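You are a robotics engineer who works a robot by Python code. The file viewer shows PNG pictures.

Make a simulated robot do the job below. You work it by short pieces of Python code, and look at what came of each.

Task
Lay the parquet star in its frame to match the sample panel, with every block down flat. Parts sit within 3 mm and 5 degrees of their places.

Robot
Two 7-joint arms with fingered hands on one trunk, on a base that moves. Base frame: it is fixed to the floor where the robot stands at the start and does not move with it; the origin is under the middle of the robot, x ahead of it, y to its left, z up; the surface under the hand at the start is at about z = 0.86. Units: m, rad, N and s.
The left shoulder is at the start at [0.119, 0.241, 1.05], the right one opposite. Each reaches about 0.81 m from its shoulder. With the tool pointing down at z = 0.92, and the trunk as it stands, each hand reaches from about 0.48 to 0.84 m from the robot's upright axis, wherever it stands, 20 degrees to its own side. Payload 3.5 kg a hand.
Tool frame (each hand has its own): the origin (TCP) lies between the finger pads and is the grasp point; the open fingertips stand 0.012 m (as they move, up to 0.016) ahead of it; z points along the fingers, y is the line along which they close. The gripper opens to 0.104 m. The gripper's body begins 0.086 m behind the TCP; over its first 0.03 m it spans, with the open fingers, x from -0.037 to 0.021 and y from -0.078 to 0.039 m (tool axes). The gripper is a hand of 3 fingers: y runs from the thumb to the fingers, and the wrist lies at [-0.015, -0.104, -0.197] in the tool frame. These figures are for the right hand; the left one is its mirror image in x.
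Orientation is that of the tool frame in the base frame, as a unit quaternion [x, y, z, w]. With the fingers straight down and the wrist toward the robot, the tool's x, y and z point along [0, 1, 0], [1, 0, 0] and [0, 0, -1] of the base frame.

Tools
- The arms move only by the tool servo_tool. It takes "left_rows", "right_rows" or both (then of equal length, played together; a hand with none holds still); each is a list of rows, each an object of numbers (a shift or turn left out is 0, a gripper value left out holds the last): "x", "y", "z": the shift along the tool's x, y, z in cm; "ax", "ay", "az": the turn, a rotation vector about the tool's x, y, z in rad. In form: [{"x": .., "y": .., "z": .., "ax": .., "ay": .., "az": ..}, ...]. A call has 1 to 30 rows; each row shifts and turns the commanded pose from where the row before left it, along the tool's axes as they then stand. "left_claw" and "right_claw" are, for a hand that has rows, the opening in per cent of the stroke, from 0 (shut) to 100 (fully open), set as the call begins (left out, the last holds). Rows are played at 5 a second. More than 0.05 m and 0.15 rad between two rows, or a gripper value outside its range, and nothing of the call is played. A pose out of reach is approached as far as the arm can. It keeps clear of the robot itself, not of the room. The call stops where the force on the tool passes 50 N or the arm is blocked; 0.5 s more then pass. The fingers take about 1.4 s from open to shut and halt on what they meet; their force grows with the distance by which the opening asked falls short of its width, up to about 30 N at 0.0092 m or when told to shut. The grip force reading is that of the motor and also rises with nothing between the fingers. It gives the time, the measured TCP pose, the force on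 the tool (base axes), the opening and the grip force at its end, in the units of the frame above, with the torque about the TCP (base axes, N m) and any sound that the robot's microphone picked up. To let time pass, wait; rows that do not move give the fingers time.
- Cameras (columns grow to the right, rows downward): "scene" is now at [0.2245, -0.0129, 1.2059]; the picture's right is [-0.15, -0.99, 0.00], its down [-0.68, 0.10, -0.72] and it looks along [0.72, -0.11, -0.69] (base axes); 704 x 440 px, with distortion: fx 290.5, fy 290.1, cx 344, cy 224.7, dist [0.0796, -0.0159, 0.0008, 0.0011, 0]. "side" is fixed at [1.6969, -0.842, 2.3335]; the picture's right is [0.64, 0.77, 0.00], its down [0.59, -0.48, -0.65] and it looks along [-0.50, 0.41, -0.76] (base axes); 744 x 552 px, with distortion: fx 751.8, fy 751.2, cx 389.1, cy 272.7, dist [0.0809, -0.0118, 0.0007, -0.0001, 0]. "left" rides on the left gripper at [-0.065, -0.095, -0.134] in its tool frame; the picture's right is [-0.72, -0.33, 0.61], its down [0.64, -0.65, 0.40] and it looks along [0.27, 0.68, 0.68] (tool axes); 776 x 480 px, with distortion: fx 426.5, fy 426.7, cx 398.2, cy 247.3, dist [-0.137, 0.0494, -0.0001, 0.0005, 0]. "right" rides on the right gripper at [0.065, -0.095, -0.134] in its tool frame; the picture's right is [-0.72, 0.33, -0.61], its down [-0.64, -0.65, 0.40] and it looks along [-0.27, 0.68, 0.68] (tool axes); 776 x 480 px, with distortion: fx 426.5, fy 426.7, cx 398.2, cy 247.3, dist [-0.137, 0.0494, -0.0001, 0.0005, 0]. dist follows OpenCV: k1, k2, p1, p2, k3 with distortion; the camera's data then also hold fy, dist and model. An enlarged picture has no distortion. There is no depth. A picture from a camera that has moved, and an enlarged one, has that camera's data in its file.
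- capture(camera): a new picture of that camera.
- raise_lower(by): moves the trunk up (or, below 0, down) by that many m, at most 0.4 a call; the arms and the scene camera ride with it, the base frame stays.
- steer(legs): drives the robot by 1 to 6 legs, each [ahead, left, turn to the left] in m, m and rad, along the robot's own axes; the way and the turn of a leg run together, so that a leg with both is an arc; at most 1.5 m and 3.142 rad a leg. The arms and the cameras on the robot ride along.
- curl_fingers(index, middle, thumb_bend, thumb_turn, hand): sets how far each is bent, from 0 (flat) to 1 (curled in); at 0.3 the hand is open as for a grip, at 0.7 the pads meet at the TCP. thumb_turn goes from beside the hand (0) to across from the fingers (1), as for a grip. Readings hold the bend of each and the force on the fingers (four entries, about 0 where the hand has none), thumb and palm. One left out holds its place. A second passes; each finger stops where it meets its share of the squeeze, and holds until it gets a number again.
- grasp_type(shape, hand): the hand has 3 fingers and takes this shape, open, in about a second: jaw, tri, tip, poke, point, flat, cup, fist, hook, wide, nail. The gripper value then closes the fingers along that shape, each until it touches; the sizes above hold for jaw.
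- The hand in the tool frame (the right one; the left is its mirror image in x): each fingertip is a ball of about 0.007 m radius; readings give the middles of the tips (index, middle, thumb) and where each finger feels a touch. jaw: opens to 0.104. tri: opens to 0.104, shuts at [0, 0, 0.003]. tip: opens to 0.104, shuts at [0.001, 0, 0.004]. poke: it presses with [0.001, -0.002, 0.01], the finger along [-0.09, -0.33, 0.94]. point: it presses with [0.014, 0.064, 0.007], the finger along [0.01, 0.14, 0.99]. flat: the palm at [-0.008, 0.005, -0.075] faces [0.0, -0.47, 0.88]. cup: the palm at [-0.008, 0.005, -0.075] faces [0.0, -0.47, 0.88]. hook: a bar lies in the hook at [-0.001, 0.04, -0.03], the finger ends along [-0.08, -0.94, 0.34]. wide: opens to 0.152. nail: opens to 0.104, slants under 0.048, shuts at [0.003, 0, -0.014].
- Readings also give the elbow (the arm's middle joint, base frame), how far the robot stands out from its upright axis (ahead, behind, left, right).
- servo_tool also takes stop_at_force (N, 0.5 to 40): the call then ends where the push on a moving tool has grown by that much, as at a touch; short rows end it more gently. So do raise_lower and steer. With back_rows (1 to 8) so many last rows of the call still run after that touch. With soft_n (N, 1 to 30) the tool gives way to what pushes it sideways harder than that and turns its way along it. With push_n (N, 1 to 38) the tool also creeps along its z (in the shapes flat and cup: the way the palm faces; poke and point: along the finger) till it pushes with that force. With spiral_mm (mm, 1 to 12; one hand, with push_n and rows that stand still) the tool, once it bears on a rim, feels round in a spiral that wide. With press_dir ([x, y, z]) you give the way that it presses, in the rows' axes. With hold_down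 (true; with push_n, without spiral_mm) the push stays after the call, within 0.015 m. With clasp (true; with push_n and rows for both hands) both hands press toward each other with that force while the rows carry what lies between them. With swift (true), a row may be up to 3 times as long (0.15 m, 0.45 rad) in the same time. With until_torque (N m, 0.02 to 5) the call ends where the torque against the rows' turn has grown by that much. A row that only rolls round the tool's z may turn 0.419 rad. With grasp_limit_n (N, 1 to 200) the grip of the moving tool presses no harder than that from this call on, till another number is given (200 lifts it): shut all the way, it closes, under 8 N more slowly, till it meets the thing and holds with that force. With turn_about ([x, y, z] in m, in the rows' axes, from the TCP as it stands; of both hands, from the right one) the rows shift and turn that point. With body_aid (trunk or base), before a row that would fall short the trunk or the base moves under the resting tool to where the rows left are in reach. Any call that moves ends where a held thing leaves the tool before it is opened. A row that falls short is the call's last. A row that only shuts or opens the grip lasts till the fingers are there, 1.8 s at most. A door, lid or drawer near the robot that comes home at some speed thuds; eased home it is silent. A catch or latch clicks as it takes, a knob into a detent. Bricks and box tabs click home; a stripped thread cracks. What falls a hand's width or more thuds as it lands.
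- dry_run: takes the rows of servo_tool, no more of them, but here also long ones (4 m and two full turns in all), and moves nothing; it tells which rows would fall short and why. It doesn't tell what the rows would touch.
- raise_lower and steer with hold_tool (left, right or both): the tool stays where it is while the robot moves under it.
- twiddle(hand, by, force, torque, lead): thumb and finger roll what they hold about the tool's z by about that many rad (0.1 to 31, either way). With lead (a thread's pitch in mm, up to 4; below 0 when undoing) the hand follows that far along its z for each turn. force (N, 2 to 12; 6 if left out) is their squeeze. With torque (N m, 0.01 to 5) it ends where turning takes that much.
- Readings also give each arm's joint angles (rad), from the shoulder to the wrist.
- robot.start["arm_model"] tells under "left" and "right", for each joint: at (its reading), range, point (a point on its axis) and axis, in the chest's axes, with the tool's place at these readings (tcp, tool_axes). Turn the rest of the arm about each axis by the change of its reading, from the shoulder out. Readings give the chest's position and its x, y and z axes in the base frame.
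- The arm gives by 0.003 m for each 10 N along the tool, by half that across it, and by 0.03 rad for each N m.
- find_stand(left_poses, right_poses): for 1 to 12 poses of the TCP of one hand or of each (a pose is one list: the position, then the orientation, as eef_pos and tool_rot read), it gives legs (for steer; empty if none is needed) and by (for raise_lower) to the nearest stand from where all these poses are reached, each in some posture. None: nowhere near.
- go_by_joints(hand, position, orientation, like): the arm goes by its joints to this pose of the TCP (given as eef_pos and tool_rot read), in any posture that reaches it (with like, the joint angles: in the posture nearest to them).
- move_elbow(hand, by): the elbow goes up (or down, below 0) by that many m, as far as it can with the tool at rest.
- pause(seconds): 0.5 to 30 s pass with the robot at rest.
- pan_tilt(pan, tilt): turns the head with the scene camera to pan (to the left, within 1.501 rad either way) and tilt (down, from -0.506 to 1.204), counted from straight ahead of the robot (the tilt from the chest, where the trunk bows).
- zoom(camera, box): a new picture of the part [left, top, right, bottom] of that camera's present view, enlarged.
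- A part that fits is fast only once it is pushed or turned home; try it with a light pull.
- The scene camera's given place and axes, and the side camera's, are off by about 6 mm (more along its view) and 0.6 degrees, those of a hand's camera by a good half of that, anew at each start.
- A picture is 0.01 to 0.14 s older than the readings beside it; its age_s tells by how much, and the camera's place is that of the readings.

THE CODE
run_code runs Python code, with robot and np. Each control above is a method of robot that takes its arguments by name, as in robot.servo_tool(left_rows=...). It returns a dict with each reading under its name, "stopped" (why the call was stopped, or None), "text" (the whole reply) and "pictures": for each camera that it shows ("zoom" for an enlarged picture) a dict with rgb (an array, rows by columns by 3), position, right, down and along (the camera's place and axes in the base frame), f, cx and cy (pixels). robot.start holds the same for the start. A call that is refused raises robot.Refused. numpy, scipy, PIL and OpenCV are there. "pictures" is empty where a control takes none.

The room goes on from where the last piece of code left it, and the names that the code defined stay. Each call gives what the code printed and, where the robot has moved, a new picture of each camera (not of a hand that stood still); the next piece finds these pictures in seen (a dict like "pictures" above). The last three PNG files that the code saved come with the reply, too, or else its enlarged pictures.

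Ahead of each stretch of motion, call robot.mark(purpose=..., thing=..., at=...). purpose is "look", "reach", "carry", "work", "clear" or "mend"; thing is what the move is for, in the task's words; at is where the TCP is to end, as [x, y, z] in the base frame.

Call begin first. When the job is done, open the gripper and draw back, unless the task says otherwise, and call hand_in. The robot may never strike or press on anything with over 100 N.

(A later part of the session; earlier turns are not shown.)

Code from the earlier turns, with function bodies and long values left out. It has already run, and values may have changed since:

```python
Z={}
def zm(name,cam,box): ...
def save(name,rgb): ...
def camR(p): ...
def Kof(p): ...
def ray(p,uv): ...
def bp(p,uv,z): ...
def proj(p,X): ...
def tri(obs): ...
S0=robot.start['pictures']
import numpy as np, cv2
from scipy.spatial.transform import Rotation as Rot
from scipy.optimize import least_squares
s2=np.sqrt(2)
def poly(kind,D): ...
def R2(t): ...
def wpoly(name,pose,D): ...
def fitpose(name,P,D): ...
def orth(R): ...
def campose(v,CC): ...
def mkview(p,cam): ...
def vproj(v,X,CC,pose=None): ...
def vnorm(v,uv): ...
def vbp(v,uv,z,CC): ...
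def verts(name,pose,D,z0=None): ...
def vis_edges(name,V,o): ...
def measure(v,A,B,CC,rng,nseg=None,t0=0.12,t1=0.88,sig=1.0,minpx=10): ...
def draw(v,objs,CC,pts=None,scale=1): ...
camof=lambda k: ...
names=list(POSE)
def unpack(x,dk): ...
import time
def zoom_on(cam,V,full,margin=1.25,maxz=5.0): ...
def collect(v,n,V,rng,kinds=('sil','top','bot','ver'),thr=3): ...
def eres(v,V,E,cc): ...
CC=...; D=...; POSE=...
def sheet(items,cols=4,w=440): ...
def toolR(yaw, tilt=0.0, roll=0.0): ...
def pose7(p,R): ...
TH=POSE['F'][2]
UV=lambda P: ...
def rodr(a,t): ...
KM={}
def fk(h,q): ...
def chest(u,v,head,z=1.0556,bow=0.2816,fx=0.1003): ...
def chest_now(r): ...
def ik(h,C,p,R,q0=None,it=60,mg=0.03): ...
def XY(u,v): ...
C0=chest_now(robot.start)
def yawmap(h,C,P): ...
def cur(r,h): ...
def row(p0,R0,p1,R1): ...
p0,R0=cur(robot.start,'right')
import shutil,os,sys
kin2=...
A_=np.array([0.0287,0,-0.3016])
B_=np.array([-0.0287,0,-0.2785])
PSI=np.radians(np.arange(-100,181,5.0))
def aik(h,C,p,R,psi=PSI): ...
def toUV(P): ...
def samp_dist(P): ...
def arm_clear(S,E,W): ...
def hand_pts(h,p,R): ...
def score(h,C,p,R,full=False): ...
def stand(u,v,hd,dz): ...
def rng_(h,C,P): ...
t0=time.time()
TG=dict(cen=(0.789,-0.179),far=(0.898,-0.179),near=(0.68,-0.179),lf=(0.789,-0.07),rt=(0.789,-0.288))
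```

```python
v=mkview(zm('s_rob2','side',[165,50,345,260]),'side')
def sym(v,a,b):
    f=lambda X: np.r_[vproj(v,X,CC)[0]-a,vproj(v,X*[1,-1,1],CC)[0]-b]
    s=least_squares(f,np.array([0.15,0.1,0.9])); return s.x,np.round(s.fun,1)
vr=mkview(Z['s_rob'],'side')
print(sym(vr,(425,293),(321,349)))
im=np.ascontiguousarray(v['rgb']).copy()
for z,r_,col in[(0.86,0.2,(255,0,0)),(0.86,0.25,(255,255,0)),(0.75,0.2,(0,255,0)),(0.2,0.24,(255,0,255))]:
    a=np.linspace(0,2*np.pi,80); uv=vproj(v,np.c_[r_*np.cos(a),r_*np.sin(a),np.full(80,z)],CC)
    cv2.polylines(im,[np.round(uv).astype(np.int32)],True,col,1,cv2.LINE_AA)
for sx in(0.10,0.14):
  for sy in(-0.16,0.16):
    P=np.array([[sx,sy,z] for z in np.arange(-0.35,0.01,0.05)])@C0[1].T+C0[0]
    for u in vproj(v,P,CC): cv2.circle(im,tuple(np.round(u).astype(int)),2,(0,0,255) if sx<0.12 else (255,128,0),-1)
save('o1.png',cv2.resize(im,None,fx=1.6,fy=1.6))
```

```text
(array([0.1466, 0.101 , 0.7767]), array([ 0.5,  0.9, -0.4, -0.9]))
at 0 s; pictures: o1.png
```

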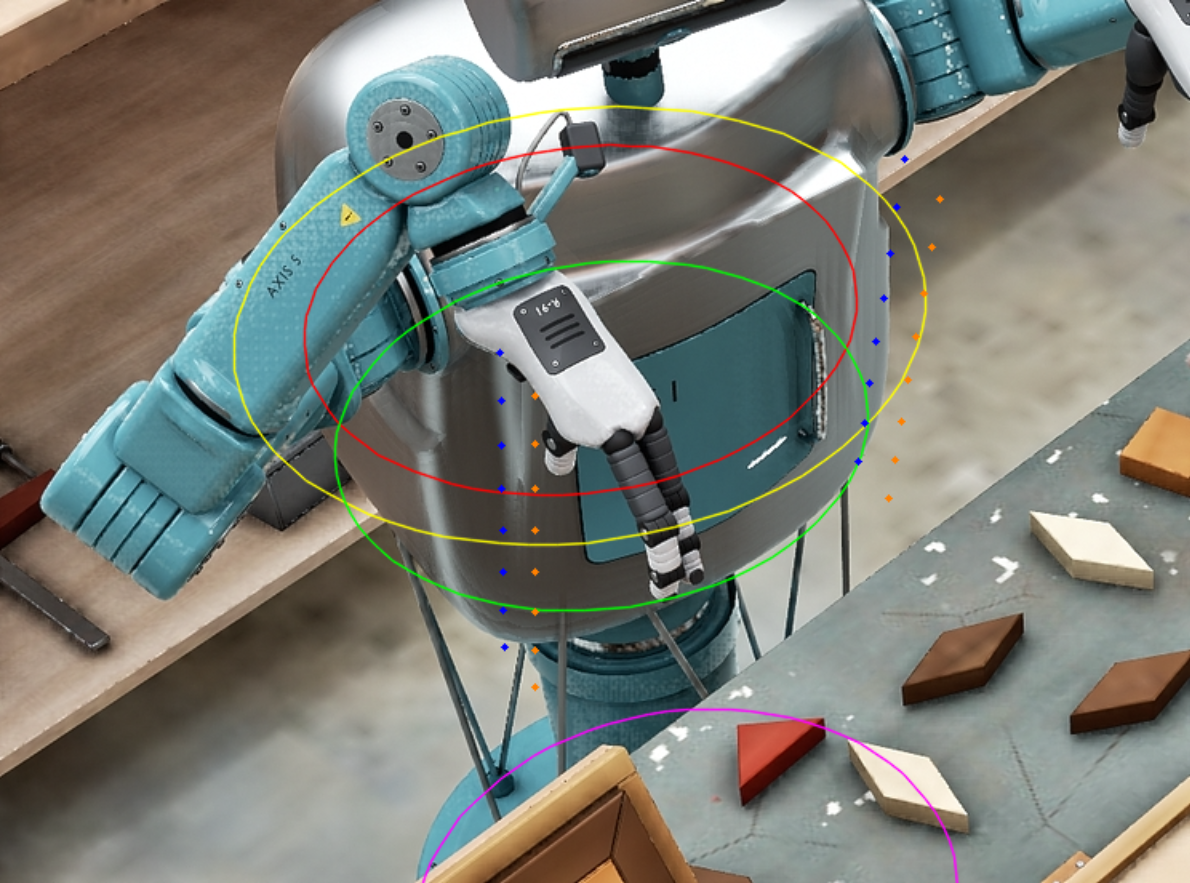

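```python
rad=np.radians; deg=np.degrees
wrap=lambda a,p=2*np.pi:(a+p/2)%p-p/2
SL0={}
for k,nm in enumerate(['far','left','near','right']):
    a=k*np.pi/2; e=np.array([np.cos(a),np.sin(a)])
    SL0['L'+nm]=np.r_[0.1086*e,a+np.pi/2]; SL0['T'+nm]=np.r_[0.0824*e,a+np.pi/2]
    SL0['Q%d'%(45+90*k)]=np.r_[0.0676*s2*np.array([np.cos(a+np.pi/4),np.sin(a+np.pi/4)]),0]
    for c,b in(('W',67.5+90*k),('B',22.5+90*k)):
        SL0['%s%d'%(c,b)]=np.r_[0.05174*np.array([np.cos(rad(b)),np.sin(rad(b))]),rad(b)]
def f2w(s,F=None):
    F=POSE['F'] if F is None else F; return np.r_[F[:2]+R2(F[2])@s[:2],s[2]+F[2]]
SYM={'L':2*np.pi,'T':2*np.pi,'Q':np.pi/2,'W':np.pi,'B':np.pi}
GR={'L':[90,-90],'T':[90,-90],'Q':[0,90,180,270],'W':[67.5,112.5,247.5,292.5],'B':[67.5,112.5,247.5,292.5]}
from functools import lru_cache
def feas(h,C,name,pose,z):
    return {g:score(h,C,np.r_[pose[:2],z],toolR(pose[2]+rad(g))) for g in GR[name[0]]}
def table(h,st):
    C=stand(*st)
    pk={n:feas(h,C,n,POSE[n],0.885) for n in names[:-1]}
    sl={s:feas(h,C,s,f2w(SL0[s]),0.90) for s in SL0}
    out={}
    for n in pk:
        for s in sl:
            if s[0]!=n[0]: continue
            best=None
            for g,a in pk[n].items():
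                for g2,b in sl[s].items():
                    if abs(wrap(rad(g-g2),SYM[n[0]]))>1e-3: continue
                    y0=wrap(POSE[n][2]+rad(g)-TH); y1=wrap(f2w(SL0[s])[2]+rad(g2)-TH); dy=abs(wrap(y1-y0))
                    m=min(a,b)
                    if m>0.06 and dy<rad(125):
                        c=min(m,0.3)-0.1*dy
                        if best is None or c>best[0]: best=(c,round(m,2),round(deg(y0)),round(deg(y1)))
            if best: out.setdefault(n,{})[s]=best[1:]
    return out
t0=time.time(); RES={}
for dz in(0.1,0.2):
  for hd in(0,25,50):
    for u in(0.03,0.11):
      for v_ in np.arange(-0.45,0.31,0.1):
        st=(u,round(v_,2),hd,dz); RES[('right',)+st]=table('right',st)
print(time.time()-t0)
for k,o in RES.items():
    if len(o)>=8: print(k,len(o),' '.join('%s:%d'%(n,len(x)) for n,x in o.items()))
```

```text
14.112970113754272
('right', 0.03, np.float64(-0.05), 0, 0.1) 10 B2:2 B3:2 W4:2 B4:2 Q3:2 W2:1 W3:2 Q1:2 L4:1 T3:1
('right', 0.03, np.float64(0.05), 0, 0.1) 10 B2:2 B3:2 W4:2 B4:2 Q3:2 W2:2 W3:2 Q1:2 L4:1 T3:1
('right', 0.03, np.float64(0.15), 0, 0.1) 11 B1:1 B2:2 B3:2 W4:1 B4:2 Q3:2 W2:1 W3:1 Q1:2 L4:1 T3:1
('right', 0.11, np.float64(-0.05), 0, 0.1) 10 B2:3 B3:3 W4:3 B4:3 Q3:3 W2:3 W3:3 Q1:3 L4:1 T3:1
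('right', 0.11, np.float64(0.05), 0, 0.1) 11 B1:4 B2:4 B3:2 W4:3 B4:4 Q3:4 W2:3 W3:3 Q1:4 L4:1 T3:1
('right', 0.11, np.float64(0.15), 0, 0.1) 12 B1:4 Q2:3 B2:4 B3:2 W4:3 B4:4 Q3:3 W2:3 W3:3 Q1:3 L4:1 T3:1
('right', 0.11, np.float64(0.25), 0, 0.1) 11 B1:4 Q2:2 B2:4 B3:2 W4:3 B4:4 Q3:2 W2:3 W3:3 Q1:2 T3:1
('right', 0.03, np.float64(-0.15), 25, 0.1) 9 B2:3 B3:3 W4:4 B4:3 Q3:3 W2:4 W3:4 Q1:3 L4:1
('right', 0.03, np.float64(-0.05), 25, 0.1) 11 B1:3 B2:4 B3:4 W4:4 B4:3 Q3:4 W2:4 W3:4 Q1:4 L4:1 T3:1
('right', 0.03, np.float64(0.05), 25, 0.1) 12 B1:4 Q2:4 B2:4 B3:2 W4:3 B4:4 Q3:4 W2:3 W3:3 Q1:4 L4:1 T3:1
('right', 0.03, np.float64(0.15), 25, 0.1) 13 B1:4 Q2:3 B2:4 B3:2 W4:3 T2:1 B4:4 Q3:3 W2:3 W3:2 Q1:3 L4:2 T3:2
('right', 0.03, np.float64(0.25), 25, 0.1) 11 B1:3 Q2:2 B2:3 B3:3 W4:3 T2:1 B4:3 Q3:2 W2:3 W3:3 Q1:2
('right', 0.11, np.float64(-0.35), 25, 0.1) 9 B2:3 B3:3 W4:3 T2:1 B4:2 Q3:1 Q4:3 W3:4 L2:2
('right', 0.11, np.float64(-0.25), 25, 0.1) 11 B2:3 B3:3 W4:2 T2:1 B4:3 Q3:2 W2:4 W3:4 Q1:4 L2:2 L3:2
('right', 0.11, np.float64(-0.15), 25, 0.1) 13 B1:4 L1:2 B2:4 B3:2 W4:3 T2:1 Q3:2 W2:4 W3:4 Q1:4 L4:2 L2:2 L3:3
('right', 0.11, np.float64(-0.05), 25, 0.1) 14 T1:3 B1:4 Q2:4 L1:2 B2:4 B3:2 W4:4 Q3:4 W2:4 W3:4 Q1:4 L4:3 T3:3 L2:3
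('right', 0.11, np.float64(0.05), 25, 0.1) 15 T1:3 B1:4 Q2:4 L1:3 B2:2 B3:3 W4:4 T2:2 B4:4 Q3:4 W2:4 W3:4 Q1:4 L4:2 T3:3
('right', 0.11, np.float64(0.15), 25, 0.1) 16 W1:4 T1:3 B1:4 Q2:4 L1:3 B2:2 B3:3 W4:4 T2:1 B4:4 Q3:4 W2:4 W3:3 Q1:4 L4:2 T3:2
('right', 0.11, np.float64(0.25), 25, 0.1) 14 W1:3 T1:2 B1:4 Q2:4 L1:3 B2:1 B3:3 W4:4 T2:3 B4:4 Q3:4 W2:4 W3:2 Q1:3
('right', 0.03, np.float64(-0.35), 50, 0.1) 10 B2:3 B3:3 W4:3 T2:1 Q3:3 W2:3 W3:4 Q1:3 L2:2 L3:1
('right', 0.03, np.float64(-0.25), 50, 0.1) 11 B2:4 B3:2 W4:2 T2:1 B4:3 Q3:4 W2:4 W3:4 Q1:4 L4:2 L2:2
('right', 0.03, np.float64(-0.15), 50, 0.1) 14 B1:4 Q2:4 L1:2 B2:4 B3:2 W4:3 T2:2 B4:3 Q3:4 W2:4 W3:4 Q1:4 L4:2 T3:3
('right', 0.03, np.float64(-0.05), 50, 0.1) 15 T1:3 B1:4 Q2:4 L1:3 B2:4 B3:3 W4:4 T2:1 B4:4 Q3:4 W2:4 W3:4 Q1:4 L4:2 T3:2
('right', 0.03, np.float64(0.05), 50, 0.1) 16 W1:4 T1:3 B1:4 Q2:4 L1:3 B2:2 B3:3 W4:4 T2:1 B4:4 Q3:4 W2:4 W3:3 Q1:4 L4:2 T3:2
('right', 0.03, np.float64(0.15), 50, 0.1) 13 W1:3 T1:2 B1:4 Q2:3 L1:2 B3:2 W4:3 T2:3 B4:4 Q3:3 W2:3 W3:2 Q1:2
('right', 0.03, np.float64(0.25), 50, 0.1) 13 W1:2 B1:3 Q2:3 L1:1 B2:3 B3:2 W4:3 T2:1 B4:3 Q3:3 W2:3 W3:2 Q1:2
('right', 0.11, np.float64(-0.45), 50, 0.1) 10 B2:3 B3:3 W4:1 T2:3 B4:3 Q3:2 Q4:3 W3:4 L2:2 L3:2
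('right', 0.11, np.float64(-0.35), 50, 0.1) 13 L1:2 B2:4 B3:4 W4:3 T2:1 B4:3 Q3:4 Q4:4 W2:4 W3:4 Q1:4 L2:2 L3:3
('right', 0.11, np.float64(-0.25), 50, 0.1) 13 B1:4 L1:1 B2:4 B3:4 W4:4 Q3:4 T4:3 Q4:4 W2:4 W3:4 Q1:4 L2:2 L3:3
('right', 0.11, np.float64(-0.15), 50, 0.1) 15 T1:3 B1:4 Q2:4 L1:3 B2:4 B3:4 W4:4 Q3:4 T4:3 W2:4 W3:4 Q1:4 L4:2 L2:2 L3:3
('right', 0.11, np.float64(-0.05), 50, 0.1) 14 W1:4 T1:3 B1:4 Q2:4 L1:3 B2:4 W4:4 Q3:4 W2:4 W3:4 Q1:4 L4:2 T3:3 L2:2
('right', 0.11, np.float64(0.05), 50, 0.1) 14 W1:4 T1:3 B1:4 Q2:4 L1:3 B2:4 W4:4 T2:2 B4:4 Q3:4 W2:4 Q1:4 L4:2 T3:3
('right', 0.11, np.float64(0.15), 50, 0.1) 12 W1:4 T1:3 B1:4 Q2:4 L1:3 B2:3 B3:3 W4:4 T2:1 B4:4 Q3:4 W2:4
('right', 0.11, np.float64(0.25), 50, 0.1) 13 W1:4 T1:2 B1:4 Q2:3 L1:3 B2:3 B3:3 W4:4 T2:3 B4:4 Q3:3 W2:3 W3:2
('right', 0.11, np.float64(-0.05), 0, 0.2) 10 B2:3 B3:3 W4:2 B4:2 Q3:2 W2:2 W3:2 Q1:2 L4:1 T3:1
('right', 0.11, np.float64(0.05), 0, 0.2) 10 B2:3 B3:3 W4:3 B4:3 Q3:2 W2:3 W3:3 Q1:2 L4:1 T3:1
('right', 0.11, np.float64(0.15), 0, 0.2) 12 B1:1 Q2:2 B2:2 B3:2 W4:3 B4:2 Q3:2 W2:3 W3:3 Q1:2 L4:1 T3:1
('right', 0.11, np.float64(0.25), 0, 0.2) 10 B1:2 Q2:2 B2:2 B3:2 W4:1 B4:2 Q3:2 W2:1 W3:1 Q1:2
('right', 0.03, np.float64(-0.15), 25, 0.2) 10 B2:3 B3:3 W4:2 B4:2 Q3:2 W2:2 W3:2 Q1:2 L4:1 T3:1
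('right', 0.03, np.float64(-0.05), 25, 0.2) 10 B2:3 B3:3 W4:3 B4:3 Q3:2 W2:3 W3:3 Q1:2 L4:1 T3:1
('right', 0.03, np.float64(0.05), 25, 0.2) 11 B1:3 B2:3 B3:3 W4:3 B4:3 Q3:2 W2:3 W3:3 Q1:2 L4:1 T3:1
('right', 0.03, np.float64(0.15), 25, 0.2) 11 B1:2 Q2:2 B2:2 B3:2 W4:3 B4:2 Q3:2 W2:3 W3:3 Q1:2 T3:1
('right', 0.03, np.float64(0.25), 25, 0.2) 9 B1:2 Q2:2 B2:2 B3:2 W4:1 B4:2 W2:1 W3:1 Q1:2
('right', 0.11, np.float64(-0.15), 25, 0.2) 12 B2:3 B3:3 W4:4 T2:1 B4:3 Q3:4 W2:4 W3:4 Q1:4 L4:2 T3:2 L2:2
('right', 0.11, np.float64(-0.05), 25, 0.2) 11 B1:4 B2:4 B3:4 W4:4 B4:4 Q3:4 W2:4 W3:4 Q1:4 L4:1 T3:1
('right', 0.11, np.float64(0.05), 25, 0.2) 14 B1:4 Q2:4 L1:1 B2:4 B3:2 W4:4 T2:1 B4:4 Q3:4 W2:4 W3:4 Q1:4 L4:2 T3:2
('right', 0.11, np.float64(0.15), 25, 0.2) 15 T1:2 B1:4 Q2:4 L1:2 B2:4 B3:2 W4:3 T2:3 B4:4 Q3:4 W2:3 W3:3 Q1:4 L4:2 T3:2
('right', 0.11, np.float64(0.25), 25, 0.2) 12 B1:4 Q2:3 L1:1 B2:4 B3:3 W4:3 T2:1 B4:4 Q3:3 W2:3 W3:3 Q1:3
('right', 0.03, np.float64(-0.25), 50, 0.2) 10 B2:3 B3:3 W4:4 B4:3 Q3:3 W2:4 W3:4 Q1:3 L4:1 L2:1
('right', 0.03, np.float64(-0.15), 50, 0.2) 10 B2:4 B3:4 W4:4 B4:4 Q3:4 W2:4 W3:4 Q1:4 L4:1 T3:1
('right', 0.03, np.float64(-0.05), 50, 0.2) 13 B1:4 Q2:4 L1:1 B2:4 B3:2 W4:4 B4:4 Q3:4 W2:4 W3:4 Q1:4 L4:1 T3:1
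('right', 0.03, np.float64(0.05), 50, 0.2) 14 B1:4 Q2:4 L1:2 B2:4 B3:2 W4:3 T2:3 B4:4 Q3:4 W2:3 W3:3 Q1:4 L4:2 T3:2
('right', 0.03, np.float64(0.15), 50, 0.2) 11 B1:4 Q2:3 B2:4 B3:3 W4:3 T2:1 B4:4 Q3:3 W2:3 W3:3 Q1:3
('right', 0.03, np.float64(0.25), 50, 0.2) 10 B1:2 Q2:2 B2:2 B3:2 W4:3 T2:1 B4:2 W2:3 W3:2 Q1:2
('right', 0.11, np.float64(-0.45), 50, 0.2) 9 B2:3 B3:3 W4:3 T2:1 B4:3 Q3:2 Q4:3 W3:3 L2:2
('right', 0.11, np.float64(-0.35), 50, 0.2) 11 B2:3 B3:3 W4:4 T2:3 B4:3 Q3:4 Q4:4 W3:4 Q1:4 L2:2 L3:2
('right', 0.11, np.float64(-0.25), 50, 0.2) 12 L1:2 B2:4 B3:4 W4:4 T2:1 B4:3 Q3:4 W2:4 W3:4 Q1:4 L2:2 L3:3
('right', 0.11, np.float64(-0.15), 50, 0.2) 16 B1:4 Q2:4 L1:2 B2:4 B3:4 W4:4 T2:2 B4:4 Q3:4 W2:4 W3:4 Q1:4 L4:3 T3:3 L2:3 L3:3
('right', 0.11, np.float64(-0.05), 50, 0.2) 16 T1:3 B1:4 Q2:4 L1:3 B2:4 B3:4 W4:4 T2:2 B4:4 Q3:4 W2:4 W3:4 Q1:4 L4:3 T3:3 L2:3
('right', 0.11, np.float64(0.05), 50, 0.2) 16 W1:4 T1:3 B1:4 Q2:4 L1:3 B2:3 B3:4 W4:4 T2:1 B4:4 Q3:4 W2:4 W3:4 Q1:4 L4:2 T3:2
('right', 0.11, np.float64(0.15), 50, 0.2) 14 W1:4 T1:3 B1:4 Q2:4 L1:3 B2:2 B3:3 W4:4 T2:3 B4:4 Q3:4 W2:4 W3:3 Q1:4
('right', 0.11, np.float64(0.25), 50, 0.2) 14 W1:3 T1:2 B1:4 Q2:3 L1:2 B2:4 B3:4 W4:4 T2:3 B4:4 Q3:3 W2:4 W3:3 Q1:3
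at 0 s; pictures: none, as the robot has not moved
```

```python
mot=r'''
from scipy.interpolate import CubicSpline, PchipInterpolator
from scipy.spatial.transform import Slerp
def yaw_of(R): return np.arctan2(R[1,1],R[0,1])
def W3(u,v,z): return np.r_[XY(u,v),z]
def chaikin(P,n=4):
    P=np.array(P,float)
    for _ in range(n):
        Q=[P[0]]
        for i in range(len(P)-1):
            a,b=P[i],P[i+1]
            if i>0: Q.append(0.75*a+0.25*b)
            if i<len(P)-2: Q.append(0.25*a+0.75*b)
        Q.append(P[-1]); P=np.array(Q)
        if len(P)==2: break
    return P
def plan(p0,R0,wps,vmax=0.04,wmax=0.13,v0=0.012,v1=0.008,acc=0.012,R1=None):
    """wps: [(x,y,z,yaw)...], yaw unwrapped from the present one. corners are rounded. returns poses"""
    y0=yaw_of(R0); Wp=[np.r_[p0,y0]]
    for w in wps:
        w=np.array(w,float); w[3]=Wp[-1][3]+wrap(w[3]-Wp[-1][3]); Wp.append(w)
    P=chaikin(Wp); d=np.diff(P,axis=0)
    ds=np.maximum(np.linalg.norm(d[:,:3],axis=1),np.abs(d[:,3])*vmax/wmax)+1e-9; s=np.r_[0,np.cumsum(ds)]; L=s[-1]
    n=1
    while True:
        k=np.arange(n); st=np.minimum(vmax,np.minimum(v0+acc*k,v1+acc*(n-1-k)))
        if st.sum()>=L: break
        n+=1
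    ss=np.cumsum(st)*L/st.sum(); Q=np.c_[[np.interp(ss,s,P[:,j]) for j in range(4)]].T
    e0=Rot.from_matrix(toolR(y0).T@R0).as_rotvec(); e1=np.zeros(3) if R1 is None else Rot.from_matrix(toolR(Wp[-1][3]).T@R1).as_rotvec()
    return [(q[:3],toolR(q[3])@Rot.from_rotvec(e0+(e1-e0)*t/L).as_matrix()) for q,t in zip(Q,ss)]
def rows_of(p0,R0,poses):
    out=[]
    for p,R in poses: out.append(row(p0,R0,p,R)); p0,R0=p,R
    return out
def psi_now(h,r):
    a=aik(h,chest_now(r),*cur(r,h),psi=np.radians(np.arange(-100,181,1.0)))
    return -100+np.linalg.norm(a[2]-r[h+'_elbow'],axis=1).argmin()
def check(h,C,poses,psis=(70,90,110),quiet=False):
    out=[]
    for p,R in poses:
        hp,hr=hand_pts(h,p,R); hc=(samp_dist(hp)-hr).min(); a=aik(h,C,p,R,psi=np.radians(psis))
        if a is None: out.append([hc,9]+[-9]*(2*len(psis))); continue
        q,mg,E,W,d,S=a; out.append([hc,d]+list(mg)+list(arm_clear(S,E,W)))
    out=np.array(out); n=len(psis)
    if not quiet: print(len(poses),'rows; hand-sample %.3f; reach %.3f..%.3f'%(out[:,0].min(),out[:,1].min(),out[:,1].max()),'margin',out[:,2:2+n].min(0).round(2),'arm clear',out[:,2+n:].min(0).round(3))
    return out
LAST={'r':robot.start}
def brief(r,h):
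    p,R=cur(r,h); tl=Rot.from_matrix(toolR(yaw_of(R)).T@R).as_rotvec()
    print('t',r['time'],'stop',r['stopped'],'| p',p,'uv',toUV(p)[0,:2],'yaw %.2f'%deg(wrap(yaw_of(R)-TH)),'tilt',deg(tl[:2]).round(2),'F',r[h+'_contact_force'],'gap',r[h+'_finger_gap'],'grip',r[h+'_grasp_force'],'elb',toUV(r[h+'_elbow'])[0].round(3),'psi',psi_now(h,r))
def servo(h,poses,claw=None,start=None,**kw):
    p0,R0=cur(LAST['r'],h) if start is None else start
    rows=rows_of(p0,R0,poses)
    for i in range(0,len(rows),30):
        a={h+'_rows':rows[i:i+30]}
        if claw is not None and i==0: a[h+'_claw']=float(claw)
        r=robot.servo_tool(**a,**kw); LAST['r']=r
        if r['stopped']: break
    brief(r,h); p,R=cur(r,h)
    print('   err mm',((p-poses[-1][0])*1000).round(2),'deg',deg(Rot.from_matrix(R@poses[-1][1].T).as_rotvec()).round(2))
    return r
'''
open('mot.py','w').write(mot); exec(mot)
h='right'; p0,R0=cur(robot.start,h)
yL=POSE['L4'][2]+np.pi/2
tgt=np.r_[POSE['L4'][:2],0.925]
poses=plan(p0,R0,[np.r_[W3(0.42,-0.42,1.08),yL],np.r_[W3(0.44,-0.557,0.98),yL],np.r_[tgt,yL]])
o=check(h,C0,poses); print(o.round(3))
print(robot.dry_run(right_rows=rows_of(p0,R0,poses))['text'])
```

```text
12 rows; hand-sample 0.017; reach 0.381..0.427 margin [-1.93 -1.97  0.12] arm clear [0.119 0.119 0.067]
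[[ 0.103  0.427 -0.159  0.189  0.125  0.259  0.254  0.215]
 [ 0.09   0.414 -1.933  0.133  0.178  0.247  0.247  0.205]
 [ 0.075  0.398 -1.819  0.023  0.259  0.233  0.233  0.189]
 [ 0.066  0.386 -1.703 -0.126  0.344  0.219  0.219  0.172]
 [ 0.064  0.381 -1.625 -1.895  0.418  0.207  0.207  0.155]
 [ 0.064  0.385 -1.591 -1.791  0.478  0.193  0.193  0.139]
 [ 0.052  0.394 -1.597 -1.742  0.529  0.178  0.178  0.124]
 [ 0.041  0.407 -1.63  -1.745  0.576  0.163  0.163  0.111]
 [ 0.033  0.42  -1.693 -1.815  0.624  0.146  0.146  0.096]
 [ 0.025  0.426 -1.775 -1.966  0.667  0.131  0.131  0.081]
 [ 0.02   0.426 -1.84  -0.04   0.693  0.122  0.122  0.071]
 [ 0.017  0.426 -1.869  0.039  0.704  0.119  0.119  0.067]]
every row is in reach
right fingertips at the last pose, as now bent (base frame): [[0.599, -0.458, 0.922], [0.603, -0.474, 0.921], [0.484, -0.484, 0.923]]
at 0 s; pictures: scene, side
```

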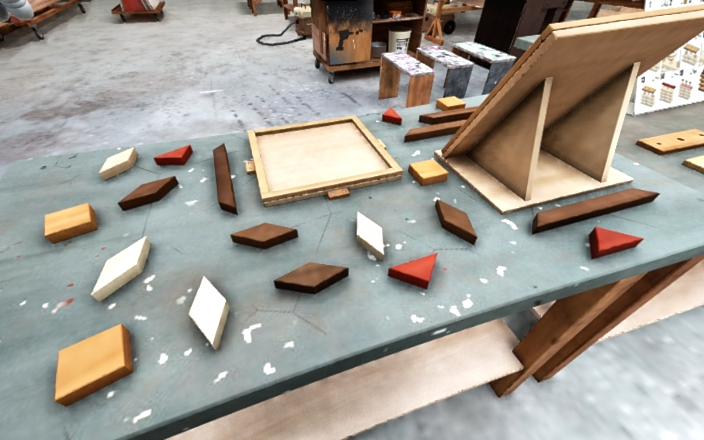

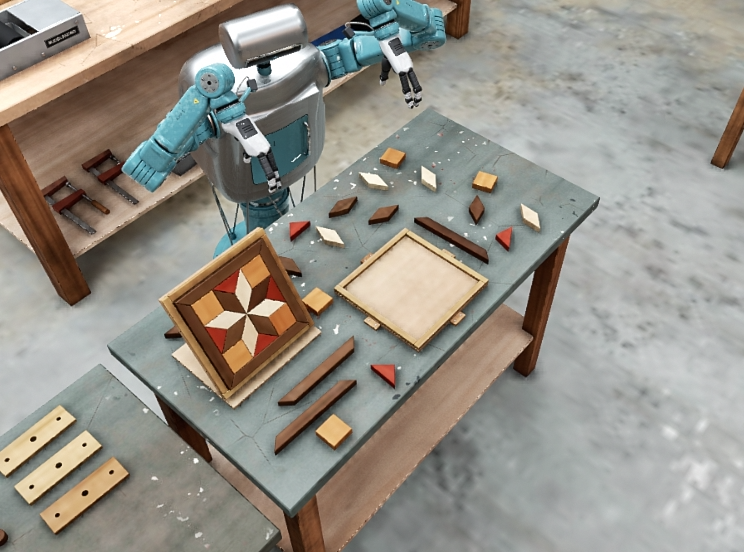

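```python
robot.mark(purpose='reach',thing='border strip',at=[float(POSE['L4'][0]),float(POSE['L4'][1]),0.883])
r=servo('right',poses,claw=43)
print(r['text'])
```

```text
t 2.8 stop None | p [ 0.5426 -0.4727  0.9229] uv [ 0.4575 -0.5555] yaw 0.52 tilt [ 0.01 -0.16] F [0.9, 0.9, 0.2] gap 0.0449 grip 0.0 elb [ 0.08  -0.56   1.057] psi 100
   err mm [-0.56  1.5  -2.1 ] deg [-0.16 -0.01 -0.02]
time: 2.8
left_eef_pos: [0.4754, 0.1863, 1.1618]
left_tool_rot: [0.707, 0.707, -0.001, 0.0]
left_contact_force: [0.2, -0.4, -0.6]
left_torque: [0.02, -0.02, 0.0]
left_finger_gap: 0.1035
left_grasp_force: 0.2
left_shape: jaw
left_bend: [0.3, 0.3, 0.3, 0.97]
left_finger forces: [0.0, 0.0, 0.1, 0.1, 0.0, 0.1]
left_fingertips: [[-0.0063, 0.0577, 0.0028], [0.0114, 0.0589, 0.0037], [-0.0004, -0.0595, 0.0022]]
left_joint angles: [2.33, 0.696, -1.052, 1.84, 1.555, -2.0, 1.107]
left_elbow: [0.3289, 0.4141, 1.1821]
right_eef_pos: [0.5426, -0.4727, 0.9229]
right_tool_rot: [0.643, 0.766, -0.001, 0.001]
right_contact_force: [0.9, 0.9, 0.2]
right_torque: [0.0, 0.01, -0.01]
right_finger_gap: 0.0449
right_grasp_force: 0.0
right_shape: jaw
right_bend: [0.53, 0.53, 0.52, 1.0]
right_finger forces: [0.1, 0.1, 0.1, 0.1, 0.0, 0.0]
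right_fingertips: [[0.0066, 0.0298, 0.0041], [-0.0108, 0.03, 0.0039], [0.0, -0.0299, 0.0027]]
right_joint angles: [1.649, 1.48, -1.141, 1.712, 1.546, -1.161, 0.059]
right_elbow: [0.1714, -0.539, 1.0566]
right joints allow a turn about the tool's z of: [2.967, -1.571]
trunk travel left (down, up): [-0.15, 0.604]
robot x, y, heading: [-0.0004, 0.0006, -0.002]
stands out: [0.609, 0.24, 0.489, 0.595]
chest position: [0.0978, -0.0005, 1.0609]
chest axes: [[0.9622, 0.0, -0.2724], [0.0, 1.0, 0.0], [0.2724, 0.0, 0.9622]]
head pan, tilt: [-0.15, 0.763]
at 3 s; pictures: scene, right, side
```

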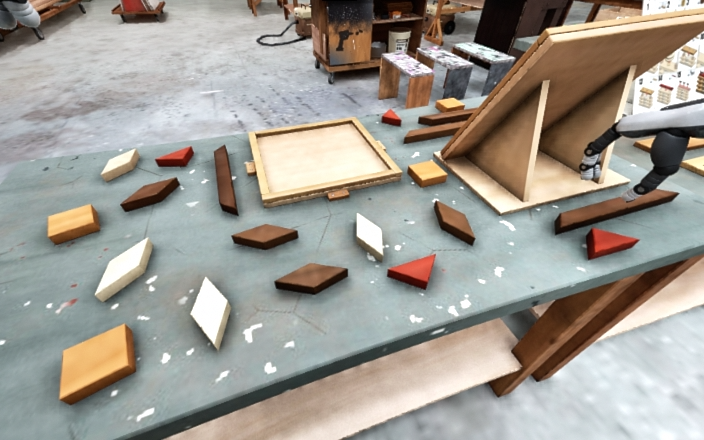

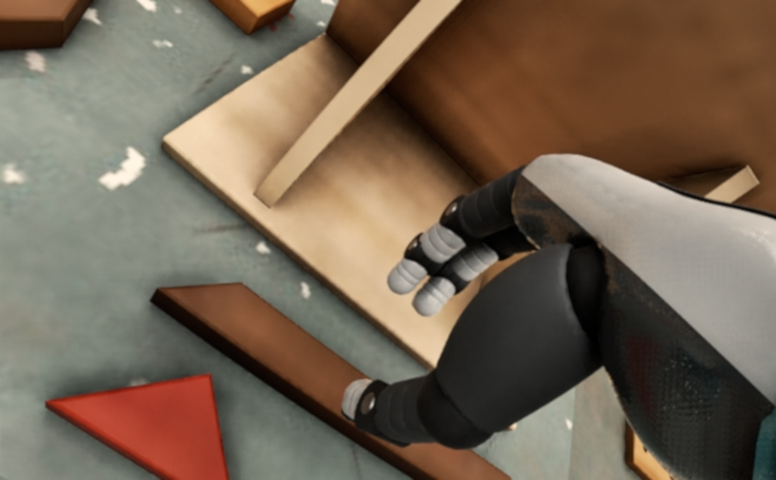

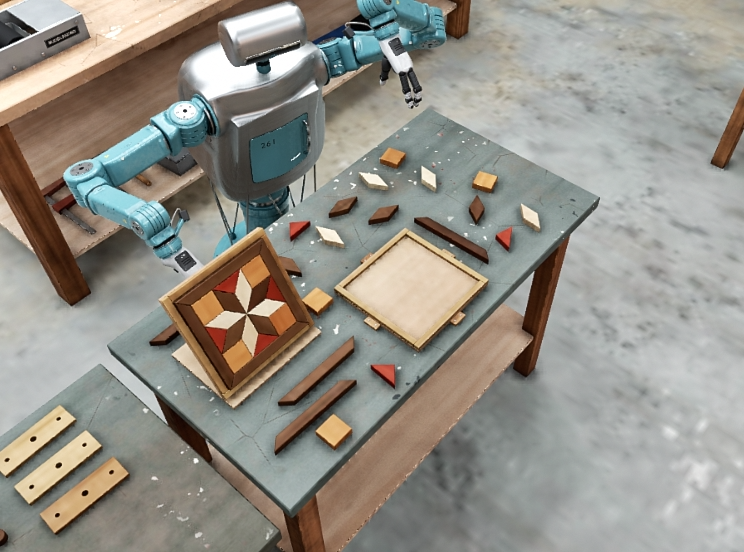

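```python
def tips_world(r,h):
    p,R=cur(r,h); return p+np.array(r[h+'_fingertips'])@R.T
def fkw(r,h):
    C=chest_now(r); t,R_,P,A=fk(h,r[h+'_joint angles']); return C[0]+C[1]@t,C[1]@R_
print(fkw(r,'right')[0],r['right_eef_pos'],fkw(r,'left')[0],r['left_eef_pos'])
for c in('right','scene'): print({k:v for k,v in seen[c].items() if k in('position','right','down','along','age_s')})
p,R=cur(r,'right'); print(R.T@(seen['right']['position']-p))
p,R=cur(robot.start,'right'); print(R.T@(S0['right']['position']-p))
def zv(cam,box): return mkview(robot.zoom(camera=cam,box=[int(b) for b in box])['pictures']['zoom'],cam)
def drawtips(im,v,T,rr=0.007):
    o,Rc=campose(v,CC)
    for t in T:
        u=vproj(v,t,CC)[0]; cv2.circle(im,tuple(np.round(u*16).astype(int)),int(16*rr*v['f']/((t-o)@Rc[2])),(0,255,255),1,cv2.LINE_AA,4)
    return im
objs=lambda: [(n,verts(n,POSE[n],D)) for n in names]
a=zv('right',[30,230,430,480]); b=zv('right',[320,190,560,440]); c=zv('scene',[540,130,700,265])
for i,v in enumerate((a,b,c)): save('o%d.png'%(i+1),drawtips(draw(v,objs(),CC),v,tips_world(r,'right')))
```

```text
[ 0.5419 -0.4732  0.924 ] [0.5426, -0.4727, 0.9229] [0.4753 0.1852 1.162 ] [0.4754, 0.1863, 1.1618]
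{'position': array([ 0.4371, -0.4242,  1.0578]), 'right': array([ 0.4453, -0.6516,  0.6141]), 'down': array([-0.5337, -0.7439, -0.4023]), 'along': array([ 0.7189, -0.1486, -0.6791]), 'age_s': 0.03}
{'position': array([ 0.2219, -0.0129,  1.2108]), 'right': array([-0.1493, -0.9888,  0.    ]), 'down': array([-0.6828,  0.1031, -0.7233]), 'along': array([ 0.7152, -0.108 , -0.6905]), 'age_s': 0.038}
[ 0.0657 -0.0955 -0.1351]
[ 0.0649 -0.0954 -0.1325]
at 3 s; pictures: o1.png, o2.png, o3.png
```

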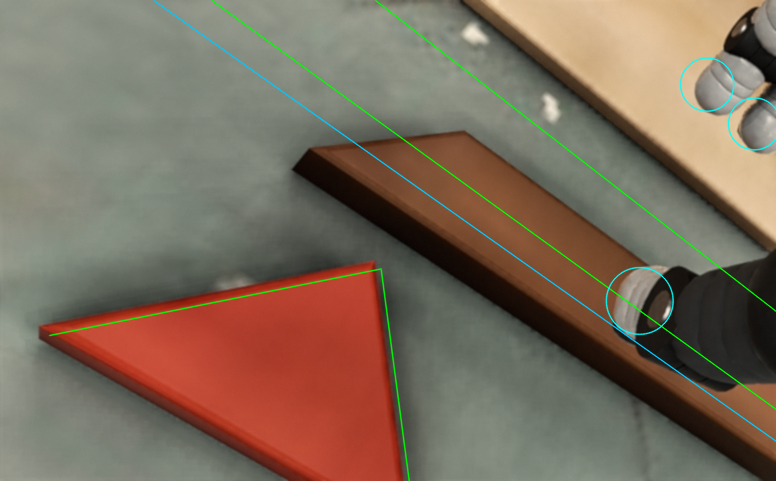

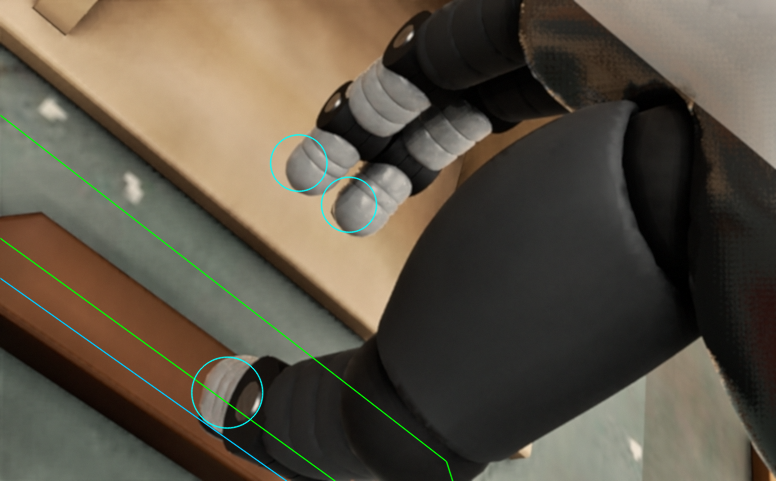

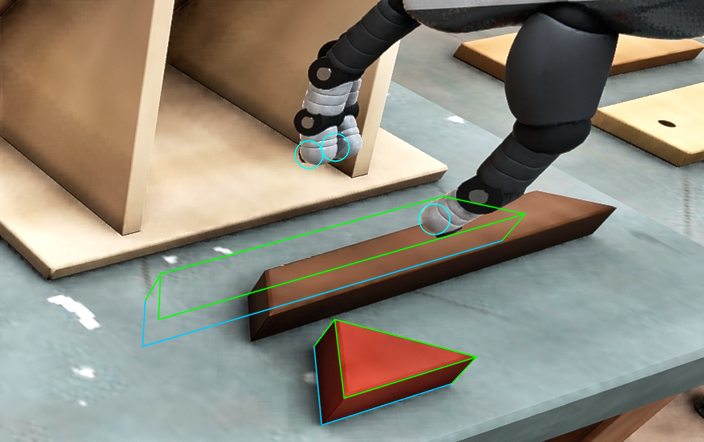

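```python
# tool pose from the hand camera's reported pose (less noisy than the eef reading)
MOUNT={}
for h,sg in(('right',1),('left',-1)):
    Rs=[];ts=[]
    for rr,pic in([(robot.start,S0[h])]+([(r,seen['right'])] if h=='right' else [])):
        pf,Rf=fkw(rr,h); Rc=orth(camR(pic)); Rs.append(Rc@Rf); ts.append(Rf.T@(pic['position']-pf))
    print(h,np.array(ts),'\n',np.array(Rs))
    MOUNT[h]=(np.array([sg*0.065,-0.095,-0.134]),orth(np.mean(Rs,0)))
def tool_from(pic,h):
    Rc=pic['R'] if 'R' in pic else orth(camR(pic)); o=np.array(pic['o'] if 'o' in pic else pic['position'])
    R=Rc.T@MOUNT[h][1]; return o-R@MOUNT[h][0],R
pT,RT=tool_from(seen['right'],'right'); print(pT,deg(wrap(yaw_of(RT)-TH)))
def triv(obs):
    A=np.zeros((3,3));bb=np.zeros(3)
    for v,uv in obs:
        o,Rc=campose(v,CC); d=np.r_[vnorm(v,uv)[0],1]@Rc; d/=np.linalg.norm(d); M=np.eye(3)-np.outer(d,d);A+=M;bb+=M@o
    X=np.linalg.solve(A,bb); return X,[np.round(vproj(v,X,CC)[0]-uv,1) for v,uv in obs]
for nm,u1,u2 in[('thumb pin',(251,400),(477,197)),('dip',(338,100),(308,123)),('pip',(403,36),(323,73)),('index',(310,170),(312,153)),('middle',(357,210),(346,146))]:
    X,e=triv([(b,u1),(c,u2)]); print(nm,RT.T@(X-pT),e)
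P=vbp(c,[(267,269),(538,191),(616,208),(270,311)],0.8788,CC)[:,:2]; old=POSE['L4'].copy()
POSE['L4']=fitpose('L4',P,D); print(old,POSE['L4'],UV(POSE['L4'][:2]))
save('o1.png',draw(mkview(seen['scene'],'scene'),objs(),CC,scale=2.2))
sv=zv('side',[130,120,600,470]); save('o2.png',draw(sv,objs(),CC,scale=2))
```

```text
right [[ 0.0633 -0.095  -0.1338]
 [ 0.0658 -0.095  -0.1339]] 
 [[[-0.7204  0.325  -0.6128]
  [-0.6398 -0.6525  0.4061]
  [-0.2679  0.6845  0.678 ]]

 [[-0.7209  0.3251 -0.612 ]
  [-0.6391 -0.6534  0.4058]
  [-0.268   0.6837  0.6788]]]
left [[-0.0671 -0.0956 -0.1341]] 
 [[[-0.7202 -0.3244  0.6133]
  [ 0.6399 -0.6523  0.4063]
  [ 0.2682  0.685   0.6773]]]
[ 0.5417 -0.4724  0.9238] 0.4565994566587581
thumb pin [ 0.0049 -0.0386 -0.0176] [array([-1.9,  4.4]), array([-1.4, -1.3])]
dip [ 0.0116  0.0368 -0.0123] [array([-3.9,  3.9]), array([-0.4, -2.7])]
pip [ 0.0146  0.0407 -0.037 ] [array([-0.8,  0.7]), array([ 0. , -0.5])]
index [0.0021 0.0318 0.0057] [array([-0.5,  0.6]), array([-0.1, -0.4])]
middle [-0.0121  0.0275  0.0015] [array([-1.7,  2. ]), array([-0.4, -1.3])]
[ 0.5432 -0.4742 -1.3962] [ 0.5387 -0.5279 -1.3933] [[ 0.4446 -0.6093]]
at 3 s; pictures: o1.png, o2.png
```

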